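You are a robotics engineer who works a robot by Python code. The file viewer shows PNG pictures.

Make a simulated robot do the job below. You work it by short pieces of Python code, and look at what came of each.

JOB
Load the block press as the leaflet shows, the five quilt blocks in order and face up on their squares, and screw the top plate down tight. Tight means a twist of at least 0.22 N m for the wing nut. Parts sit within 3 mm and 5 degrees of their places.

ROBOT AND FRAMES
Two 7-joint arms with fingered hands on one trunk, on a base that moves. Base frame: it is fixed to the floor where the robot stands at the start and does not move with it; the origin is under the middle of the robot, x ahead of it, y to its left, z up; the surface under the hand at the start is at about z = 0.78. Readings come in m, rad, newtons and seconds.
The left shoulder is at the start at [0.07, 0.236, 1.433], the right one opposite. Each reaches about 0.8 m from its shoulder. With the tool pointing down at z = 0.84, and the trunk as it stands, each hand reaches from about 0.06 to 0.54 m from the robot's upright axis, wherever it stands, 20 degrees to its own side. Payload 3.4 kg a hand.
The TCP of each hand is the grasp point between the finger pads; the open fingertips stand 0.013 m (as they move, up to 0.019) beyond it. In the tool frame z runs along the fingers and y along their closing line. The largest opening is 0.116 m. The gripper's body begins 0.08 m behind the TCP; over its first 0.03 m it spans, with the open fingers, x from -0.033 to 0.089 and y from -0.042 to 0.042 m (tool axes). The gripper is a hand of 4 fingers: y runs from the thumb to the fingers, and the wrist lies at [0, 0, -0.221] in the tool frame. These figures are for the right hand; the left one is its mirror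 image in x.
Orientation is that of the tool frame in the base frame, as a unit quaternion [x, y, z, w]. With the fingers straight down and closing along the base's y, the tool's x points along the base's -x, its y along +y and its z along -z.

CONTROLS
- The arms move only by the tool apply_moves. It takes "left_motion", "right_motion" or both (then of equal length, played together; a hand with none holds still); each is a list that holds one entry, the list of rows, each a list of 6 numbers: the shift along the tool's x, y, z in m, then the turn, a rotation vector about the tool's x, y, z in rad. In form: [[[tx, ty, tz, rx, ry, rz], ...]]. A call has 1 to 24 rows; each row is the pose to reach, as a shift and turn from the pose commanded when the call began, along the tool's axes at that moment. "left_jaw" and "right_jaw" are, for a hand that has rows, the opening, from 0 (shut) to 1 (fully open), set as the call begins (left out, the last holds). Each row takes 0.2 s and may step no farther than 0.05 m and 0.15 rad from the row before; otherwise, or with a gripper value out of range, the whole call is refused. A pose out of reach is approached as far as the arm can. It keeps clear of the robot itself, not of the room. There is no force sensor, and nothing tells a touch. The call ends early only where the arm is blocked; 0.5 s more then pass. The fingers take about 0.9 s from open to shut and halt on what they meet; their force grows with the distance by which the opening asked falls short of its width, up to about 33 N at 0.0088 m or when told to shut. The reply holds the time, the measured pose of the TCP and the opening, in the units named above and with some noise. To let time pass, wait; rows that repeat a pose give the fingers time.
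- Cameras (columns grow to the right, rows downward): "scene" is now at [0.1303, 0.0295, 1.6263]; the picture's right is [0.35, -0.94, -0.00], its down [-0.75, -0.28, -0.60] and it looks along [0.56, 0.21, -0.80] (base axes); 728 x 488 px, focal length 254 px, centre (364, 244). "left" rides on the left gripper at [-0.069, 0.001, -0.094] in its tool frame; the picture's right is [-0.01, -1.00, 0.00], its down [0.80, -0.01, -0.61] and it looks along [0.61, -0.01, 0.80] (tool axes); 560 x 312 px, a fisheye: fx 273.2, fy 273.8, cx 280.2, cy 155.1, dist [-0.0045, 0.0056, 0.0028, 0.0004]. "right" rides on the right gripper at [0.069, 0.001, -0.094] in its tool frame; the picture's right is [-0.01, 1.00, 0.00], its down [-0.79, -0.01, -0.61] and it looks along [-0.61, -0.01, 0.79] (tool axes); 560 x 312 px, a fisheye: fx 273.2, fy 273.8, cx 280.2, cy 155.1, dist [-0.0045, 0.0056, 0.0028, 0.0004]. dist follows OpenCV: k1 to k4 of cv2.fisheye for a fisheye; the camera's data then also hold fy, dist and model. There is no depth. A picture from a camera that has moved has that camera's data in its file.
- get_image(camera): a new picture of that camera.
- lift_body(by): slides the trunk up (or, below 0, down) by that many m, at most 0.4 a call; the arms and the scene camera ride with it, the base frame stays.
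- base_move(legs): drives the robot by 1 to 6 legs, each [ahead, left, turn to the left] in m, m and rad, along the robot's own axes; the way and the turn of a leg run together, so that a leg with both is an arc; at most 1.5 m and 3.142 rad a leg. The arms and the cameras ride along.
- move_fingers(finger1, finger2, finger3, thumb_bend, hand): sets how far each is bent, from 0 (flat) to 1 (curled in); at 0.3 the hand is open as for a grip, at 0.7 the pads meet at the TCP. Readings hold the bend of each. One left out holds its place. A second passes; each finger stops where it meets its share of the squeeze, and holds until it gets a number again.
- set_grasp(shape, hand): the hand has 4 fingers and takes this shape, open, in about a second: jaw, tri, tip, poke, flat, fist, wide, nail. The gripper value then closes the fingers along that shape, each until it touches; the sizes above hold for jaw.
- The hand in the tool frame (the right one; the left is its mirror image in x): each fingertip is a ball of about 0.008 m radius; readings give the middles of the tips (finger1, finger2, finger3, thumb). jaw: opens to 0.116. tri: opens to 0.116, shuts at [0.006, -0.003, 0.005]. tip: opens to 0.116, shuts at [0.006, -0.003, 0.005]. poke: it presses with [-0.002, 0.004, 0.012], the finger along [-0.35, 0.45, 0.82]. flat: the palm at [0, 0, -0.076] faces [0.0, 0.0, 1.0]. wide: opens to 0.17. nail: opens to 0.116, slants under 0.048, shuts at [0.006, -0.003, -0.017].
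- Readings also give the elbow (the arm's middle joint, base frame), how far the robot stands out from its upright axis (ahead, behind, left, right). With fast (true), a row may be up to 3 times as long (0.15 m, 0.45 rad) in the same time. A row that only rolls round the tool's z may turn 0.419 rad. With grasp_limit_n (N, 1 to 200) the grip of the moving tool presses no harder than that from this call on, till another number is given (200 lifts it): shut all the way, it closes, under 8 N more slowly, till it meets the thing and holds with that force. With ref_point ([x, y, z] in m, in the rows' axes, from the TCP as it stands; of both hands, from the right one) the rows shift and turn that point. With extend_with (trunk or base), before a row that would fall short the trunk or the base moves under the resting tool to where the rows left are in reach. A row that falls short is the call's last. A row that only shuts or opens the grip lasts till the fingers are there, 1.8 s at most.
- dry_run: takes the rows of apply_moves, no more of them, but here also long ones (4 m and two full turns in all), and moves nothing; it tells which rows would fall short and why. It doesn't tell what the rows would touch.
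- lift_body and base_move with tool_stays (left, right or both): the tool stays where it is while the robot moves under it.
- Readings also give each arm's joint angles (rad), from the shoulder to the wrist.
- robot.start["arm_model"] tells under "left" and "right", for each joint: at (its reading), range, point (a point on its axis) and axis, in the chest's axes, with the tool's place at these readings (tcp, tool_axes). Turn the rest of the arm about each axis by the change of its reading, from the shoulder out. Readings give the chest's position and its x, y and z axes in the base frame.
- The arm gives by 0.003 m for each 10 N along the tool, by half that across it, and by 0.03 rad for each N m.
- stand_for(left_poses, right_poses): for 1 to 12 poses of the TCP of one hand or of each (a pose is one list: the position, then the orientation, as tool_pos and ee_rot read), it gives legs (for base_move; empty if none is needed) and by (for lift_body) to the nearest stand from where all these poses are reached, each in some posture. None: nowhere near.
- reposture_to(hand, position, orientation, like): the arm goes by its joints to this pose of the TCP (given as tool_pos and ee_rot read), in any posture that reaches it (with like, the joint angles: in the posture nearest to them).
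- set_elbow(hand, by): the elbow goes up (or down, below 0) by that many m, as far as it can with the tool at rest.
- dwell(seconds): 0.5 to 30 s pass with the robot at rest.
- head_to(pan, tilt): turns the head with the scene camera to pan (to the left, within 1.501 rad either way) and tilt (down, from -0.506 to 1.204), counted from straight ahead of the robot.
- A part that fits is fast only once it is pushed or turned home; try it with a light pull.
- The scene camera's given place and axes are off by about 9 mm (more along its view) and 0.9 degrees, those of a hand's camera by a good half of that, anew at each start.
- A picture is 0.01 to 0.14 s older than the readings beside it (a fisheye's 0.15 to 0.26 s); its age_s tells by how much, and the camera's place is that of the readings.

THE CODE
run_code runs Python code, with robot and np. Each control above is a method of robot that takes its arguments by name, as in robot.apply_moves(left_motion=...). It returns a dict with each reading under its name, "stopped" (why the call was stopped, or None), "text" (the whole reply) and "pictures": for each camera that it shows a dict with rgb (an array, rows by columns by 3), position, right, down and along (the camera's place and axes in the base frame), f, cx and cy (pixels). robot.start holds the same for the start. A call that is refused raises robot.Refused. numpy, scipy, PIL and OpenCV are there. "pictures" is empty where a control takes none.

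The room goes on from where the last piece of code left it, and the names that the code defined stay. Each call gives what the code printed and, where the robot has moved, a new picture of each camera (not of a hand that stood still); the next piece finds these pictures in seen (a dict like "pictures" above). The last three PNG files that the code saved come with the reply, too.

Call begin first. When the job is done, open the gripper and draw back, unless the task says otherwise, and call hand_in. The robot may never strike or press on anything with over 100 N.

Request:
begin()

```text
The code runs in /workdir/runs/start0.
clock: 0.0
left_tool_pos: [0.3879, 0.2574, 1.1219]
left_ee_rot: [0.0, 1.0, 0.0, 0.0]
left_finger_gap: 0.1162
left_shape: jaw
left_bend: [0.3, 0.3, 0.3, 0.3]
left_fingertips: [[-0.0183, 0.066, 0.005], [0.0192, 0.0656, 0.0053], [0.0195, -0.066, 0.0055], [-0.0197, -0.0659, 0.0049]]
left_joint angles: [0.733, 1.143, -0.951, 2.145, 1.216, -1.6, 2.463]
left_elbow: [0.1715, 0.4734, 1.3426]
right_tool_pos: [0.4688, -0.1883, 1.0071]
right_ee_rot: [0.0, 1.0, 0.0, 0.0]
right_finger_gap: 0.116
right_shape: jaw
right_bend: [0.3, 0.3, 0.3, 0.3]
right_fingertips: [[0.0189, 0.0662, 0.0043], [-0.0189, 0.0652, 0.0049], [-0.0187, -0.0667, 0.0053], [0.0188, -0.066, 0.0051]]
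right_joint angles: [0.38, 0.353, -0.501, 1.583, 0.485, -1.752, -1.089]
right_elbow: [0.1895, -0.3161, 1.1991]
trunk travel left (down, up): [-0.94, 0.0]
robot x, y, heading: [-0.0011, 0.0022, 0.0]
stands out: [0.516, 0.263, 0.549, 0.389]
chest position: [0.0039, 0.0015, 1.4335]
chest axes: [[1.0, 0.0, -0.0023], [0.0, 1.0, -0.0006], [0.0023, 0.0006, 1.0]]
head pan, tilt: [0.358, 0.927]
at 0 s; pictures: scene, right, left
```

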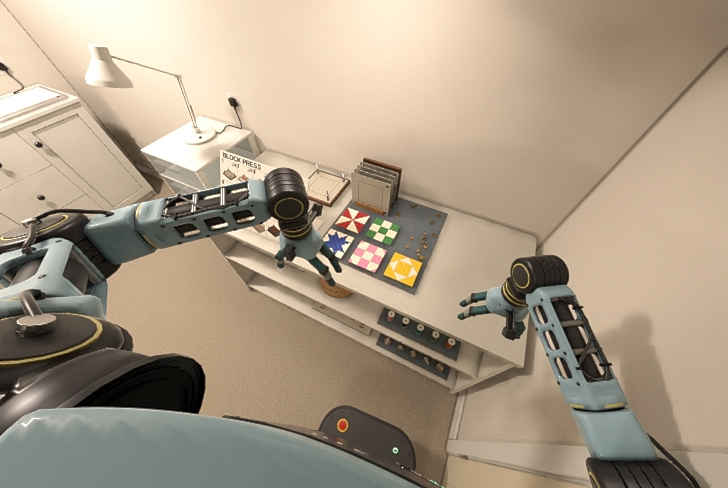

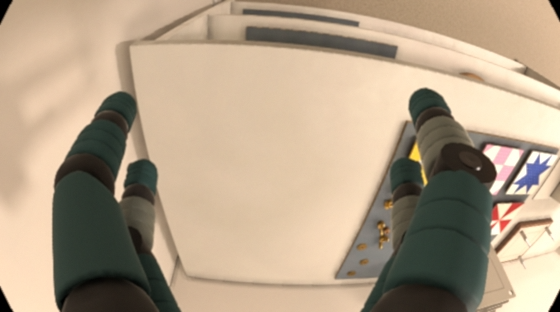

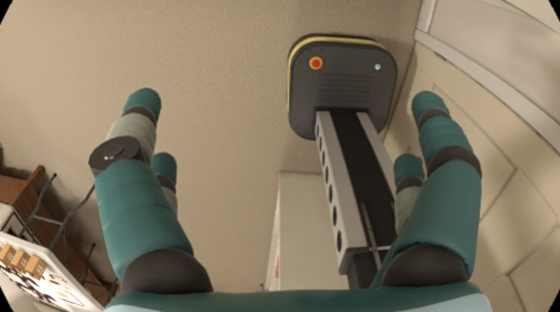

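```python
from PIL import Image
import cv2, json
print(robot.start.keys())
for k,v in robot.start.items():
    if k not in('pictures','text'): print(k, v)
p=robot.start['pictures']['scene']
print({k:v for k,v in p.items() if k!='rgb'})
print({k:v for k,v in robot.start['pictures']['left'].items() if k!='rgb'})
def crop(p,box,s,name):
    im=Image.fromarray(p['rgb'] if isinstance(p,dict) else p).crop(box)
    im=im.resize((int(im.width*s),int(im.height*s)),Image.LANCZOS); im.save(name)
crop(p,(200,130,480,330),4,'a.png')
```

```text
dict_keys(['stopped', 'text', 'clock', 'left_tool_pos', 'left_ee_rot', 'left_finger_gap', 'left_shape', 'left_bend', 'left_fingertips', 'left_joint angles', 'left_elbow', 'right_tool_pos', 'right_ee_rot', 'right_finger_gap', 'right_shape', 'right_bend', 'right_fingertips', 'right_joint angles', 'right_elbow', 'trunk travel left (down, up)', 'robot x, y, heading', 'stands out', 'chest position', 'chest axes', 'head pan, tilt', 'pictures', 'arm_model'])
stopped None
clock 0.0
left_tool_pos [0.3879, 0.2574, 1.1219]
left_ee_rot [0.0, 1.0, 0.0, 0.0]
left_finger_gap 0.1162
left_shape jaw
left_bend [0.3, 0.3, 0.3, 0.3]
left_fingertips [[-0.0183, 0.066, 0.005], [0.0192, 0.0656, 0.0053], [0.0195, -0.066, 0.0055], [-0.0197, -0.0659, 0.0049]]
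left_joint angles [0.733, 1.143, -0.951, 2.145, 1.216, -1.6, 2.463]
left_elbow [0.1715, 0.4734, 1.3426]
right_tool_pos [0.4688, -0.1883, 1.0071]
right_ee_rot [0.0, 1.0, 0.0, 0.0]
right_finger_gap 0.116
right_shape jaw
right_bend [0.3, 0.3, 0.3, 0.3]
right_fingertips [[0.0189, 0.0662, 0.0043], [-0.0189, 0.0652, 0.0049], [-0.0187, -0.0667, 0.0053], [0.0188, -0.066, 0.0051]]
right_joint angles [0.38, 0.353, -0.501, 1.583, 0.485, -1.752, -1.089]
right_elbow [0.1895, -0.3161, 1.1991]
trunk travel left (down, up) [-0.94, 0.0]
robot x, y, heading [-0.0011, 0.0022, 0.0]
stands out [0.516, 0.263, 0.549, 0.389]
chest position [0.0039, 0.0015, 1.4335]
chest axes [[1.0, 0.0, -0.0023], [0.0, 1.0, -0.0006], [0.0023, 0.0006, 1.0]]
head pan, tilt [0.358, 0.927]
arm_model {'left': {'at': [0.73339, 1.14389, -0.95138, 2.14518, 1.21632, -1.60117, 2.46266], 'range': [[-1.15192, 2.96706], [-0.40143, 2.56563], [-2.56563, 2.56563], [0.03491, 2.51327], [-2.86234, 2.86234], [-2.00713, 2.00713], [-3.00197, 3.00197]], 'point': [[0.0667, 0.1684, 0.0003], [0.0667, 0.2353, 0.0004], [0.0895, 0.31, -0.0248], [0.1693, 0.4746, -0.088], [0.2514, 0.4158, -0.0948], [0.381, 0.2553, -0.0882], [0.3812, 0.2553, -0.1432]], 'axis': [[0.0, -1.0, -0.0006], [0.7414, -0.0004, 0.6711], [-0.2778, -0.9105, 0.3064], [-0.249, -0.2398, -0.9383], [-0.628, 0.7775, -0.032], [-0.7779, -0.6284, -0.0028], [-0.0032, -0.0005, 1.0]], 'slides': [False, False, False, False, False, False, False], 'tcp': [0.3817, 0.2554, -0.3096], 'tool_axes': [[-1.0, -0.0005, -0.0032], [-0.0005, 1.0, 0.0004], [0.0032, 0.0005, -1.0]]}, 'right': {'at': [0.38031, 0.35168, -0.50178, 1.58301, 0.4852, -1.75301, -1.08874], 'range': [[-1.15192, 2.96706], [-0.40143, 2.56563], [-2.56563, 2.56563], [0.03491, 2.51327], [-2.86234, 2.86234], [-2.00713, 2.00713], [-3.00197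, 3.00197]], 'point': [[0.0667, -0.17, 0.0001], [0.0667, -0.2369, 0.0001], [0.0955, -0.2651, -0.0714], [0.1876, -0.3181, -0.2332], [0.2826, -0.2835, -0.2401], [0.4623, -0.1895, -0.2021], [0.4625, -0.1895, -0.2571]], 'axis': [[0.0, -1.0, -0.0006], [-0.9277, 0.0002, -0.3733], [0.3504, -0.344, -0.8711], [0.3334, -0.8233, 0.4593], [0.8709, 0.4556, 0.1845], [0.4634, -0.8862, 0.001], [0.0034, 0.0006, -1.0]], 'slides': [False, False, False, False, False, False, False], 'tcp': [0.4631, -0.1894, -0.4235], 'tool_axes': [[-1.0, 0.0002, -0.0034], [0.0002, 1.0, 0.0006], [0.0034, 0.0006, -1.0]]}}
{'position': array([0.1303, 0.0295, 1.6263]), 'right': array([ 3.496e-01, -9.369e-01, -3.000e-04]), 'down': array([-0.7503, -0.2798, -0.5989]), 'along': array([ 0.5611,  0.2096, -0.8008]), 'f': 253.9, 'cx': 364.0, 'cy': 244.0, 'age_s': 0.024}
{'position': array([0.4576, 0.2564, 1.2167]), 'right': array([ 9.6e-03, -1.0e+00,  2.0e-04]), 'down': array([-0.7938, -0.0076,  0.6082]), 'along': array([-0.6081, -0.0059, -0.7938]), 'f': 273.2, 'cx': 280.2, 'cy': 155.1, 'fy': 273.8, 'dist': array([-0.0045,  0.0056,  0.0028,  0.0004]), 'model': 'fisheye', 'age_s': 0.202}
at 0 s; pictures: a.png
```

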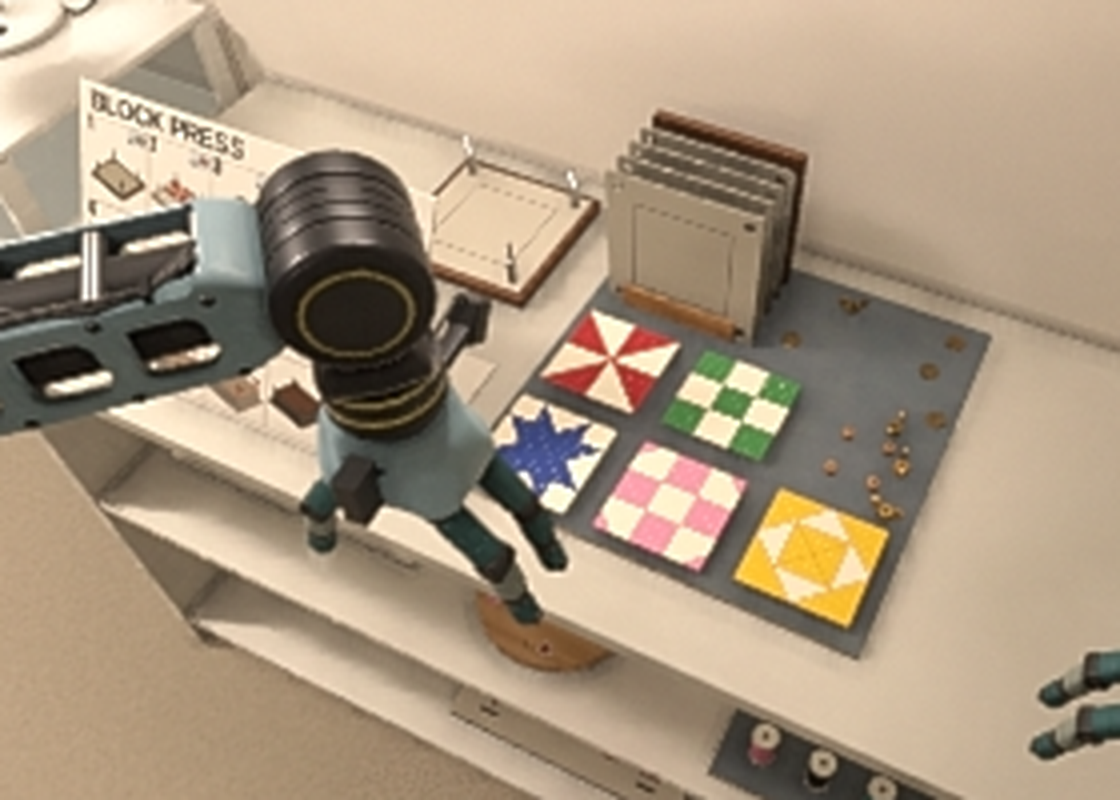

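```python
from scipy.spatial.transform import Rotation as Rot
import time
np.set_printoptions(precision=4,suppress=True,linewidth=160)
def ray(p,u,v):
    if p.get('model')=='fisheye':
        K=np.array([[p['f'],0,p['cx']],[0,p['fy'],p['cy']],[0,0,1.]])
        x=(u-p['cx'])/p['f']; y=(v-p['cy'])/p['fy']
        td=np.hypot(x,y); k=p['dist']; t=td
        for _ in range(10):
            t=td/(1+k[0]*t**2+k[1]*t**4+k[2]*t**6+k[3]*t**8)
        s=np.sin(t)/td if td>1e-9 else 1
        d=np.array([x*s,y*s,np.cos(t)])
    else:
        d=np.array([(u-p['cx'])/p['f'],(v-p['cy'])/p['f'],1.])
    w=d[0]*np.array(p['right'])+d[1]*np.array(p['down'])+d[2]*np.array(p['along'])
    return w/np.linalg.norm(w)
def onz(p,u,v,z):
    d=ray(p,u,v); o=np.array(p['position']); return o+d*(z-o[2])/d[2]
def proj(p,X):
    X=np.atleast_2d(np.array(X,float))-np.array(p['position'])
    x=X@np.array(p['right']); y=X@np.array(p['down']); z=X@np.array(p['along'])
    if p.get('model')=='fisheye':
        r=np.hypot(x,y); t=np.arctan2(r,z); k=p['dist']
        td=t*(1+k[0]*t**2+k[1]*t**4+k[2]*t**6+k[3]*t**8)
        s=td/np.maximum(r,1e-12)
        return np.stack([p['cx']+p['f']*x*s,p['cy']+p['fy']*y*s],-1)
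    return np.stack([p['cx']+p['f']*x/z,p['cy']+p['f']*y/z],-1)
p=robot.start['pictures']['scene']
def c2(u,v): return (200+u/4,130+v/4)
for n,(u,v) in dict(red=(610,360),green=(730,405),blue=(548,452),pink=(670,505),yellow=(812,555),matFR=(858,657),matBR=(990,335),pressFR=(520,305),pressBR=(598,208),pressBL=(465,160),rackL=(615,300),rackR=(755,343),nut=(890,460),wash=(930,372),leaf=(490,365),edge1=(600,620),edge2=(100,415),back1=(1100,350),back2=(260,80)).items():
    print(n,onz(p,*c2(u,v),0.78))
```

```text
red [0.831  0.3462 0.78  ]
green [0.8157 0.2001 0.78  ]
blue [0.6888 0.3584 0.78  ]
pink [0.6706 0.2164 0.78  ]
yellow [0.6638 0.0673 0.78  ]
matFR [ 0.5741 -0.0001  0.78  ]
matBR [ 1.0183 -0.0461  0.78  ]
pressFR [0.8745 0.4774 0.78  ]
pressBR [1.0669 0.458  0.78  ]
pressBL [1.0953 0.6611 0.78  ]
rackL [0.921  0.3762 0.78  ]
rackR [0.9126 0.2017 0.78  ]
nut [0.8032 0.0217 0.78  ]
wash [0.9384 0.0069 0.78  ]
leaf [0.7773 0.4688 0.78  ]
edge1 [0.527  0.2333 0.78  ]
edge2 [0.5663 0.8293 0.78  ]
back1 [ 1.0383 -0.1662  0.78  ]
back2 [1.1573 1.0213 0.78  ]
at 0 s; pictures: none, as the robot has not moved
```

```python
def tri(obs):
    A=np.zeros((3,3)); b=np.zeros(3)
    for p,u,v in obs:
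        d=ray(p,u,v); M=np.eye(3)-np.outer(d,d); A+=M; b+=M@np.array(p['position'])
    X=np.linalg.solve(A,b)
    return X,[np.round(proj(p,X)[0]-[u,v],1) for p,u,v in obs]
pr=robot.start['pictures']['right']
print(tri([(p,*c2(858,657)),(pr,407,122)]))
print(tri([(p,*c2(990,335)),(pr,336,278)]))
print(onz(pr,131,42,.78),onz(pr,300,44,.78),onz(pr,186,274,.78), onz(pr,500,85,.78))
print(onz(p,524,368,.78),onz(p,536,251,.78))
crop(p,(0,0,728,488),2,'a.png')
crop(pr,(280,80,560,312),4,'b.png')
```

```text
(array([ 0.5839, -0.0008,  0.7713]), [array([ 0.5, -1.2]), array([ 0.3, -3.1])])
(array([ 1.0161, -0.0503,  0.7875]), [array([ 1.3, -0.6]), array([ 1.8, -1.6])])
[ 0.4598 -0.3797  0.78  ] [ 0.4789 -0.1653  0.78  ] [ 1.0313 -0.4402  0.78  ] [0.509 0.154 0.78 ]
[ 0.4515 -0.371   0.78  ] [ 0.9349 -0.4185  0.78  ]
at 0 s; pictures: a.png, b.png
```

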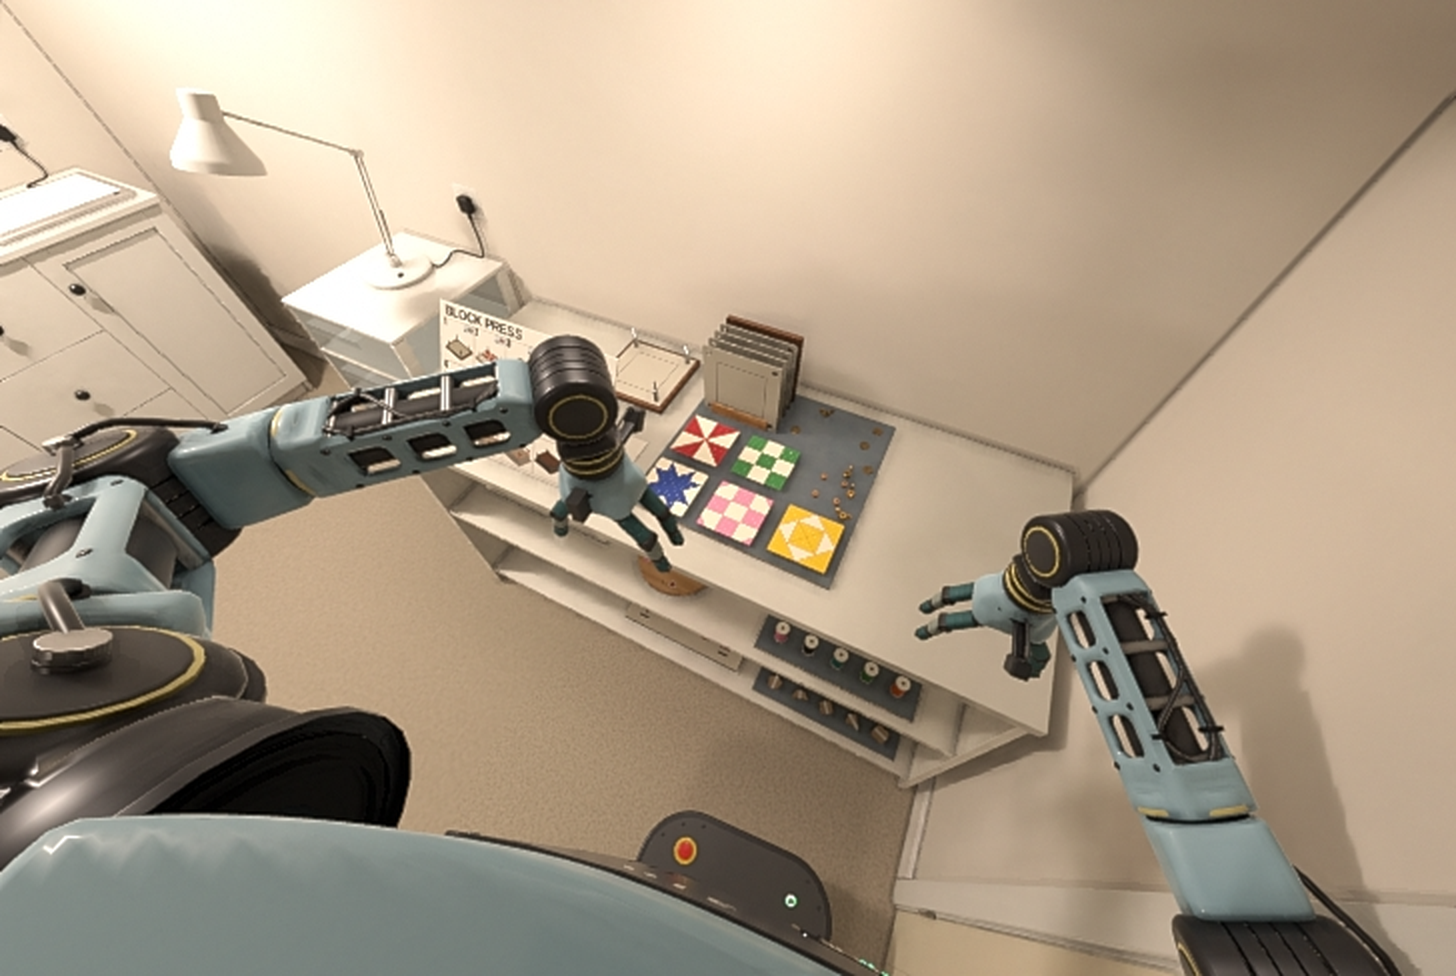

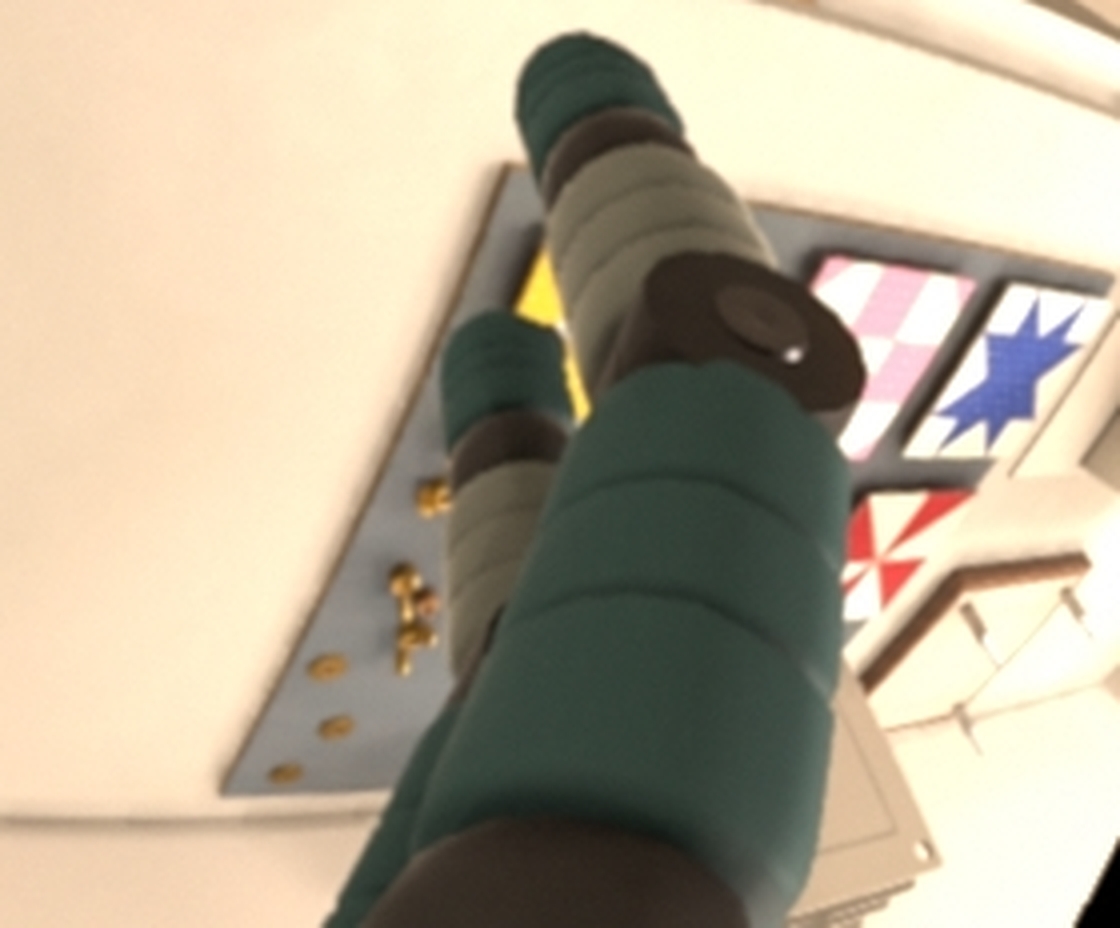

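```python
S={}
def upd(r):
    for k,v in r.items():
        if k not in('pictures','text'): S[k]=v
    return r
upd(robot.start)
def show(r,keys=('stopped','clock','robot x, y, heading','left_tool_pos','left_ee_rot','right_tool_pos','right_ee_rot','stands out')):
    for k in keys: print(k,r.get(k))
r=upd(robot.base_move(legs=[[0,0,-0.087],[0.05,0.45,0]]))
print(r['text'])
r=upd(robot.head_to(pan=0.25,tilt=0.8))
```

```text
clock: 2.6
left_tool_pos: [0.3987, 0.2362, 1.1207]
left_ee_rot: [0.026, 1.0, -0.001, 0.0]
left_finger_gap: 0.1162
left_shape: jaw
left_bend: [0.3, 0.3, 0.3, 0.3]
left_fingertips: [[-0.0183, 0.066, 0.005], [0.0192, 0.0656, 0.0053], [0.0195, -0.066, 0.0055], [-0.0197, -0.0659, 0.0049]]
left_joint angles: [0.733, 1.143, -0.951, 2.145, 1.216, -1.6, 2.463]
left_elbow: [0.1975, 0.4649, 1.3455]
right_tool_pos: [0.4572, -0.2127, 1.0073]
right_ee_rot: [0.026, 1.0, -0.001, -0.001]
right_finger_gap: 0.116
right_shape: jaw
right_bend: [0.3, 0.3, 0.3, 0.3]
right_fingertips: [[0.0189, 0.0662, 0.0043], [-0.0189, 0.0652, 0.0049], [-0.0187, -0.0667, 0.0053], [0.0188, -0.066, 0.0051]]
right_joint angles: [0.382, 0.351, -0.503, 1.58, 0.485, -1.752, -1.089]
right_elbow: [0.1733, -0.3261, 1.2007]
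trunk travel left (down, up): [-0.94, 0.0]
robot x, y, heading: [-0.0005, 0.0034, -0.046]
stands out: [0.516, 0.263, 0.549, 0.388]
chest position: [0.0039, 0.0014, 1.4335]
chest axes: [[0.9986, -0.053, -0.0023], [0.053, 0.9986, -0.0006], [0.0023, 0.0005, 1.0]]
head pan, tilt: [0.358, 0.927]
stopped in leg 1: the robot was blocked (the scanner: something stands in an arm's way); the commanded pose is now the measured one
at 4 s; pictures: scene, right, left
```

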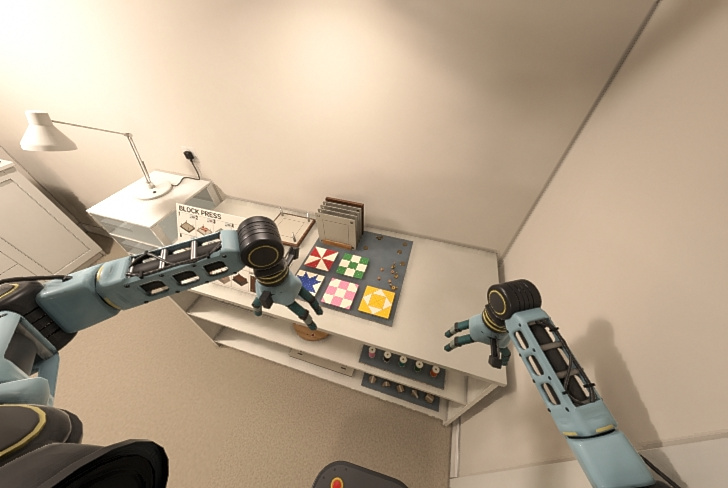

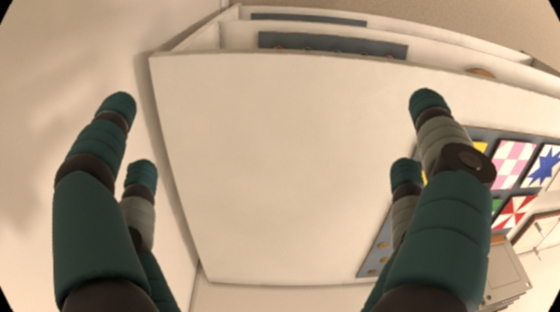

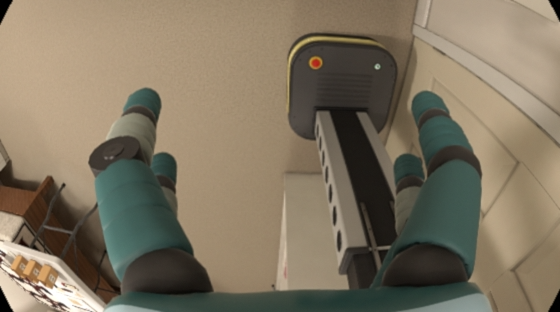

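```python
r=upd(robot.base_move(legs=[[0.0,0.45,0],[0,0,-0.041]]))
show(r)
```

```text
stopped None
clock 7.3
robot x, y, heading [0.0239, 0.4437, -0.092]
left_tool_pos [0.4325, 0.6661, 1.1212]
left_ee_rot [0.047, 0.999, 0.0, -0.001]
right_tool_pos [0.4716, 0.215, 1.0064]
right_ee_rot [0.048, 0.999, -0.001, 0.0]
stands out [0.516, 0.263, 0.55, 0.387]
at 7 s; pictures: scene, right, left
```

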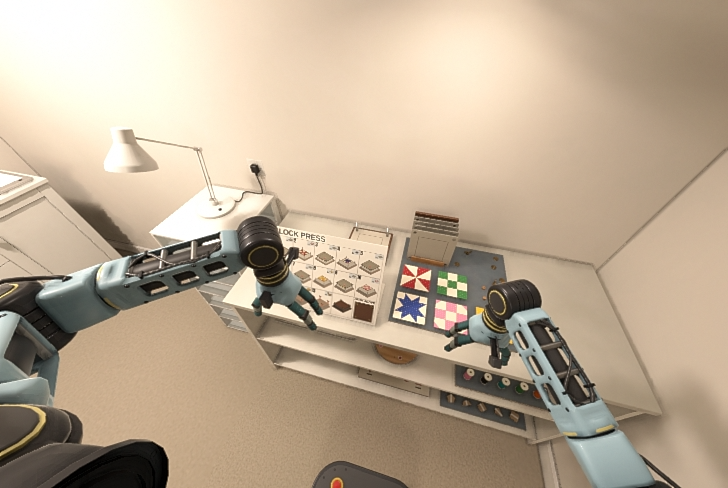

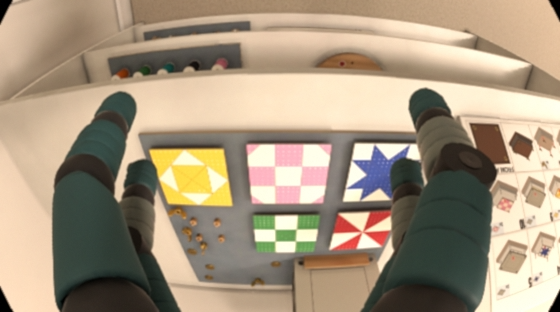

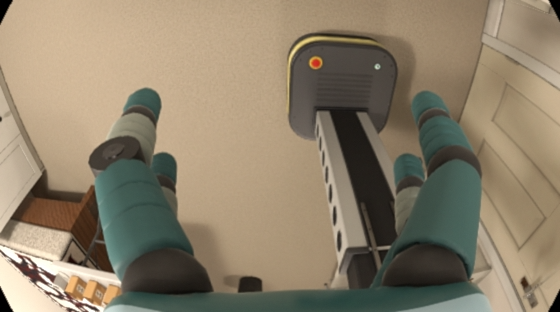

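```python
CMD={}
def meas(h): return np.array(S[h+'_tool_pos']),Rot.from_quat(S[h+'_ee_rot'])
def sync(h=None):
    for k in ([h] if h else ['left','right']): CMD[k]=meas(k)
sync()
def mkrows(h,wps,step=0.04,rstep=0.12):
    P0,R0=CMD[h]; P,R=P0,R0; poses=[]
    for w in wps:
        Pn=P if w[0] is None else np.array(w[0],float); Rn=R if w[1] is None else w[1]
        rv=(R.inv()*Rn).as_rotvec()
        st=w[2] if len(w)>2 else step
        n=max(1,int(np.ceil(max(np.linalg.norm(Pn-P)/st,np.linalg.norm(rv)/rstep)-1e-6)))
        for i in range(1,n+1): poses.append((P+(Pn-P)*i/n,R*Rot.from_rotvec(rv*i/n)))
        P,R=Pn,Rn
    return poses
def rel(h,poses):
    P0,R0=CMD[h]
    return [[float(x) for x in np.r_[R0.inv().apply(P-P0),(R0.inv()*R).as_rotvec()]] for P,R in poses]
def go(h,wps,jaw=None,step=0.04,rstep=0.12,hold=0,verbose=True,**kw):
    poses=mkrows(h,wps,step,rstep); poses+= [poses[-1]]*hold
    while poses:
        n=0
        # keep each call's total turn under 2.6 rad
        while n<min(24,len(poses)) and (CMD[h][1].inv()*poses[n][1]).magnitude()<2.6: n+=1
        ch,poses=poses[:n],poses[n:]
        a={h+'_motion':[rel(h,ch)]}
        if jaw is not None: a[h+'_jaw']=float(jaw)
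        r=upd(robot.apply_moves(**a,**kw)); jaw=None
        CMD[h]=ch[-1]
        if r['stopped'] or 'commanded pose is now' in r['text'] or 'short' in r['text']:
            print('STOP:',r['stopped'],'|',r['text'].split('\n')[-1]); 
            if r['stopped']: sync(h); break
    if verbose:
        P,R=meas(h); print(h,'at',P,'err mm',np.round((P-CMD[h][0])*1e3,1),'rot err',np.round((R*CMD[h][1].inv()).as_rotvec(),3),'gap',S[h+'_finger_gap'],'t',S['clock'])
    return r
def dry(h,wps):
    poses=mkrows(h,wps,10,10)
    r=robot.dry_run(**{h+'_motion':[rel(h,poses)]}); print(r['text']); return r
def img(c):
    r=robot.get_image(camera=c); return r['pictures'][c]
ps=seen['scene']; pr=seen['right']
crop(ps,(250,190,530,350),5,'a.png')
crop(pr,(0,0,560,312),2.5,'b.png')
```

```text
at 7 s; pictures: a.png, b.png
```

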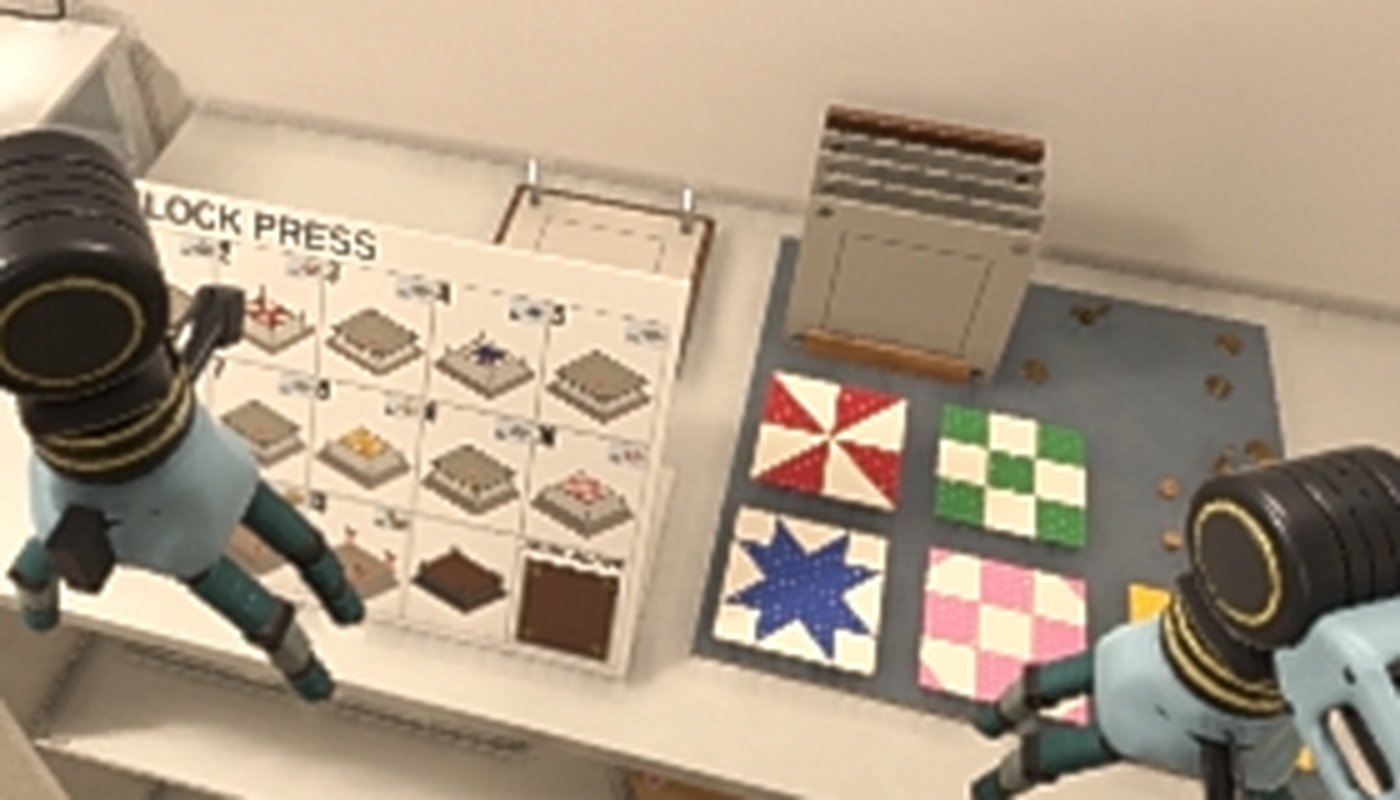

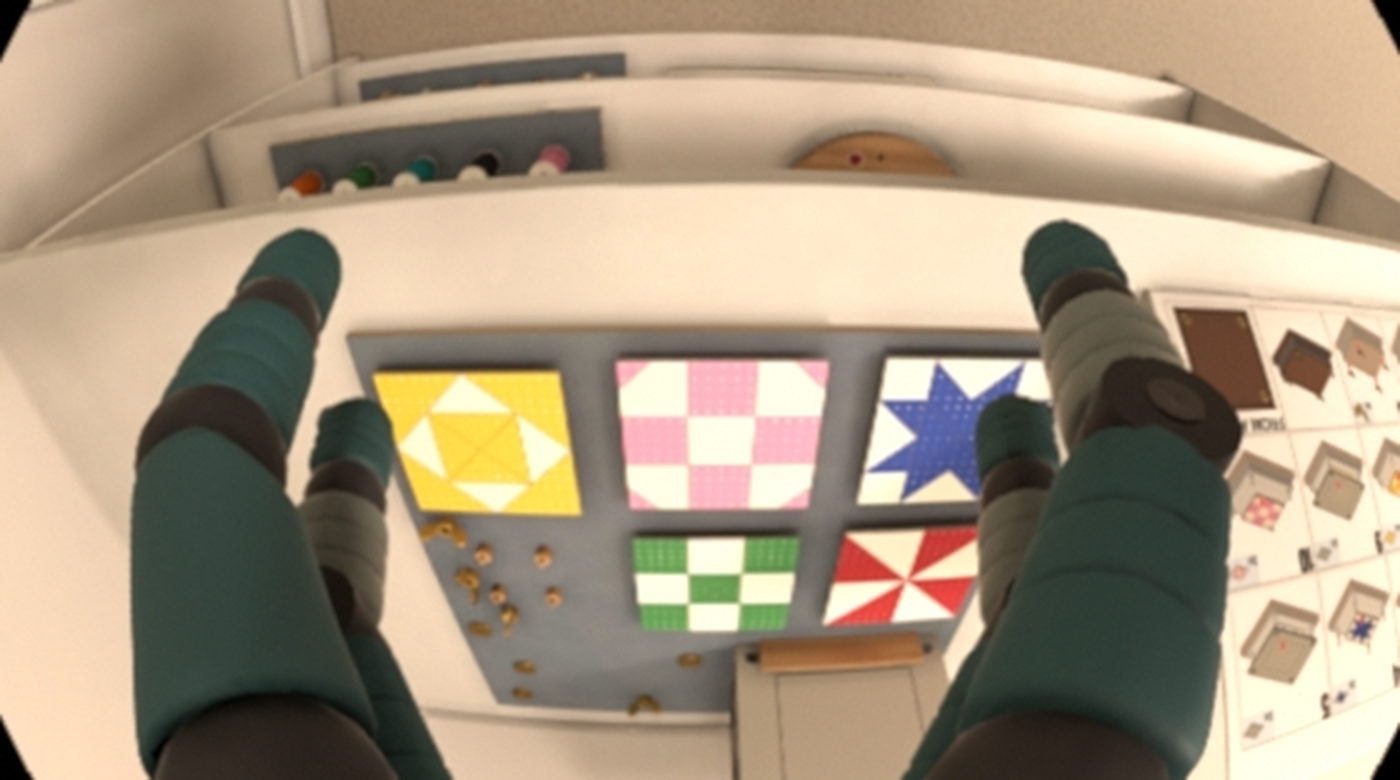

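```python
p0=robot.start['pictures']['scene']
print('BR',tri([(ps,375.6,326),(pr,459,116)]), onz(ps,375.6,326,.78))
# top right corner from first scene picture (hidden by the arm?) 
print('TR',tri([(ps,387.6,246.4),(p0,200+437/4,130+197/4)]))
print('base back corner',tri([(ps,250+672/5,190+465/5),(p0,200+495/4,130+366/4)]))
print('press post BR top',tri([(ps,250+688/5,190+190/5),(p0,200+572/4,130+172/4)]))
print('press post BL top',tri([(ps,250+532/5,190+160/5),(p0,200+466/4,130+138/4)]))
print('press BR corner',tri([(ps,250+714/5,190+218/5),(p0,200+599/4,130+203/4)]))
print('rack top back R',tri([(ps,250+1045/5,190+143/5),(p0,200+806/4,130+156/4)]))
print('rack top back L',tri([(ps,250+828/5,190+106/5),(p0,200+657/4,130+111/4)]))
print('front sheet top L',tri([(ps,250+808/5,190+197/5),(p0,200+606/4,130+170/4)]))
print('front sheet top R',tri([(ps,250+1038/5,190+236/5),(p0,200+764/4,130+218/4)]))
print('base front', onz(ps,335,461,0.15),onz(ps,335,461,0.25))
print('shelf bottom front', onz(ps,274,369,0.0),onz(ps,530,443,0.0))
```

```text
BR (array([0.5972, 0.4809, 0.7771]), [array([ 0.4, -1.5]), array([ 0.3, -3.4])]) [0.5898 0.4815 0.78  ]
TR (array([0.7465, 0.4698, 1.0348]), [array([ 0.1, -0.4]), array([-0.1,  0.3])])
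base back corner (array([0.7884, 0.4693, 0.7679]), [array([-0. ,  0.2]), array([ 0.1, -0.2])])
press post BR top (array([1.0547, 0.4849, 0.8366]), [array([ 0. , -0.1]), array([-0. ,  0.1])])
press post BL top (array([1.0685, 0.6359, 0.8397]), [array([-0. ,  0.1]), array([ 0. , -0.1])])
press BR corner (array([1.0718, 0.458 , 0.7858]), [array([-0. ,  0.2]), array([ 0.1, -0.3])])
rack top back R (array([1.024 , 0.1944, 0.9575]), [array([ 0. , -0.1]), array([-0. ,  0.1])])
rack top back L (array([1.0507, 0.3719, 0.9528]), [array([ 0., -0.]), array([0., 0.])])
front sheet top L (array([0.9334, 0.3857, 0.9526]), [array([ 0.1, -0.3]), array([-0.1,  0.3])])
front sheet top R (array([0.9179, 0.2085, 0.9521]), [array([ 0.1, -0.5]), array([-0.1,  0.4])])
base front [0.2387 0.5986 0.15  ] [0.2338 0.5891 0.25  ]
shelf bottom front [0.6038 1.0788 0.    ] [ 0.4694 -0.3543  0.    ]
at 7 s; pictures: none, as the robot has not moved
```

```python
PSI=-0.087
R0H={'right':Rot.from_quat([0,1,0,0]),'left':Rot.from_quat([1,0,0,0])}
def ori(h,yaw=0,pitch=0,roll=0):
    return Rot.from_euler('z',PSI+yaw)*Rot.from_euler('y',-pitch)*Rot.from_euler('x',roll)*R0H[h]
CAMOFF={'right':np.array([0.069,0.001,-0.094]),'left':np.array([-0.069,0.001,-0.094])}
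CAMAL={'right':np.array([-0.608,-0.006,0.794]),'left':np.array([0.608,-0.006,0.794])}
def lookpos(h,R,target,d):
    return np.array(target)-R.apply(CAMAL[h])*d-R.apply(CAMOFF[h])
sync()
P=CMD['left'][0]
go('left',[(None,ori('left',yaw=1.6)),(None,ori('left',yaw=0))],rstep=0.14)
R=ori('left',0,0.39)
T=lookpos('left',R,(0.69,0.70,0.91),0.26); print(T)
go('left',[(T,R)])
print(S['left_joint angles'])
pl=img('left'); 
Image.fromarray(pl['rgb']).rotate(180).resize((1680,936),Image.LANCZOS).save('a.png')
```

```text
left at [0.4308 0.6641 1.1214] err mm [-1.7 -2.   0.2] rot err [-0.002  0.002 -0.001] gap 0.1162 t 13.8
[0.5653 0.7103 0.9801]
left at [0.565  0.7082 0.9809] err mm [-0.3 -2.1  0.8] rot err [-0.     0.005 -0.003] gap 0.1162 t 15.5
[0.712, 1.004, -1.237, 1.614, 0.806, -0.894, -0.789]
at 15 s; pictures: scene, left, a.png
```

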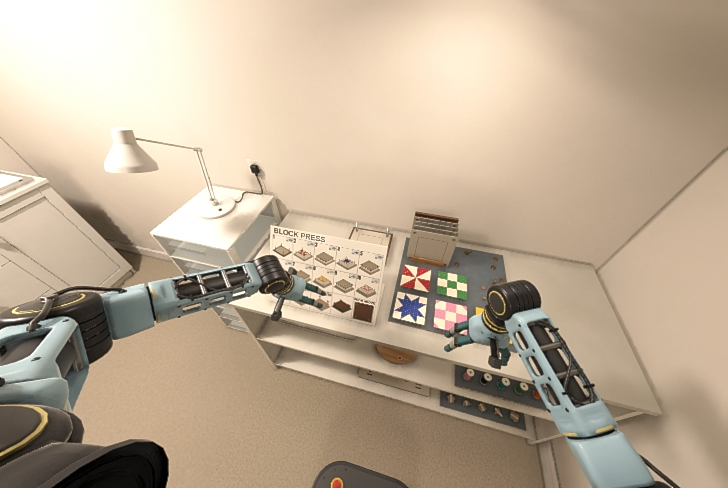

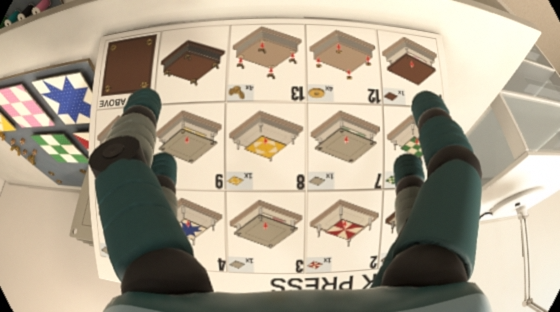

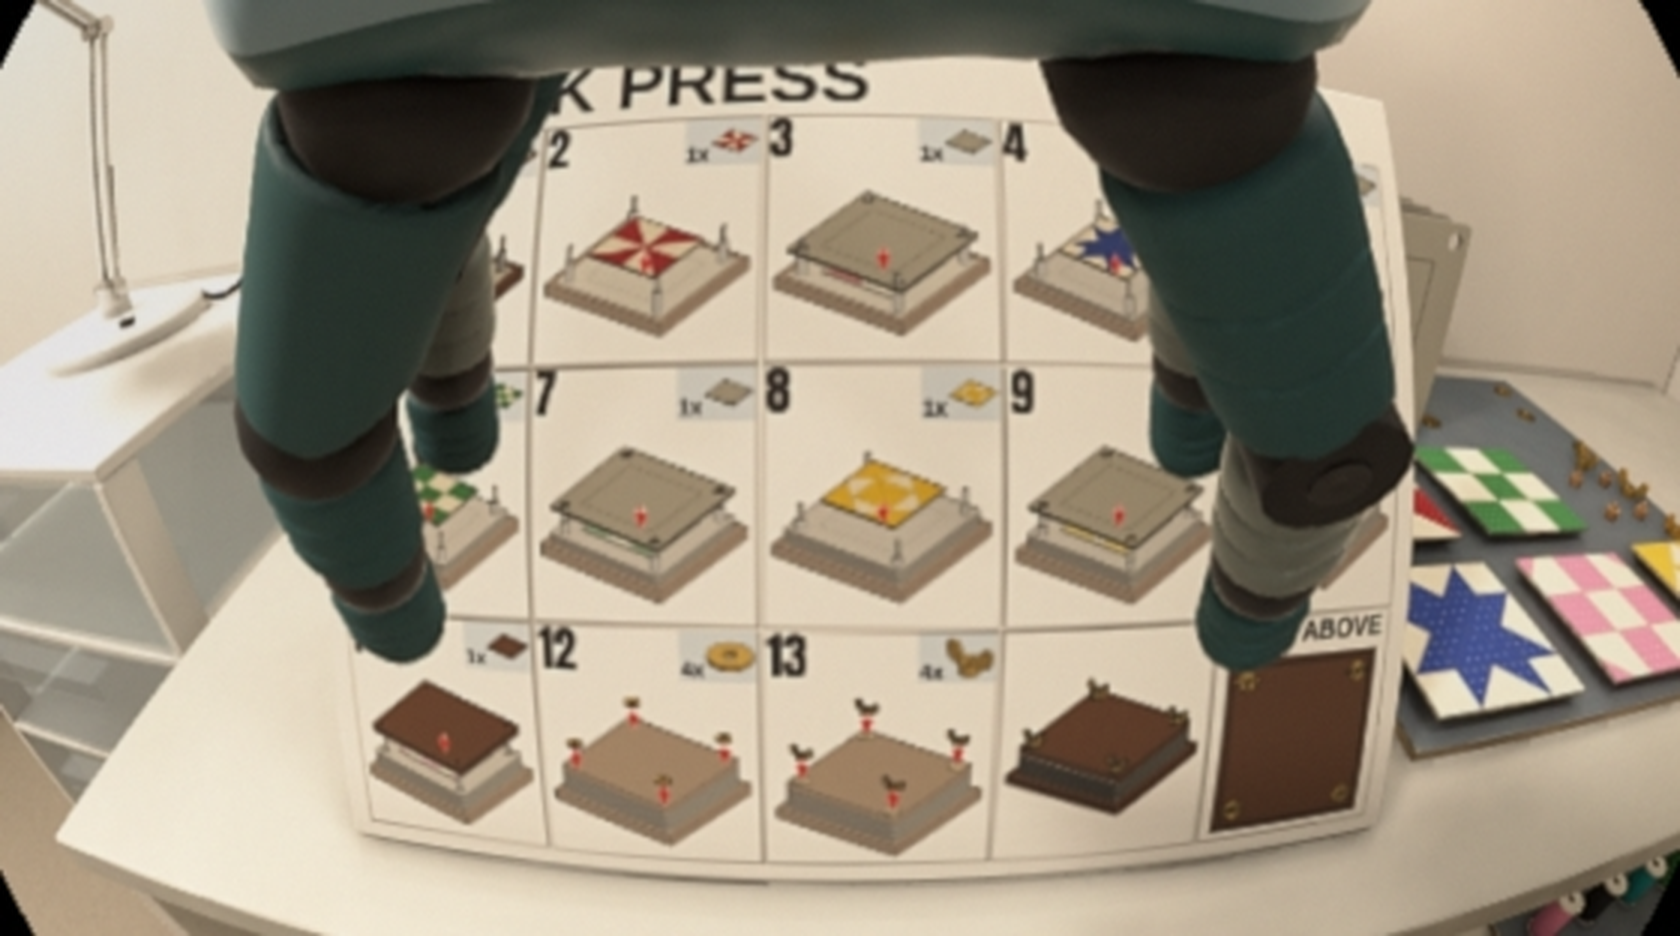

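```python
EU=np.array([np.cos(PSI),np.sin(PSI),0]); EV=np.array([-np.sin(PSI),np.cos(PSI),0]); EZ=np.array([0,0,1.])
def up(p,name,s=3,rot=True,box=None):
    im=Image.fromarray(p['rgb'])
    if box: im=im.crop(box)
    if rot: im=im.rotate(180)
    im.resize((int(im.width*s),int(im.height*s)),Image.LANCZOS).save(name)
R=ori('left',0,0.39)
C=np.array([0.69,0.70,0.925])
go('left',[(lookpos('left',R,C+0.13*EV,0.24),R)],hold=1); L1=img('left'); up(L1,'a.png')
go('left',[(lookpos('left',R,C-0.14*EV,0.24),R)],hold=1); L2=img('left'); up(L2,'b.png')
```

```text
left at [0.5931 0.8374 0.9849] err mm [-0.7 -1.  -0.2] rot err [-0.     0.003 -0.003] gap 0.1162 t 16.9
left at [0.5685 0.567  0.9863] err mm [-1.9 -2.5  1.2] rot err [ 0.001  0.003 -0.002] gap 0.1162 t 19.1
at 19 s; pictures: scene, left, a.png, b.png
```

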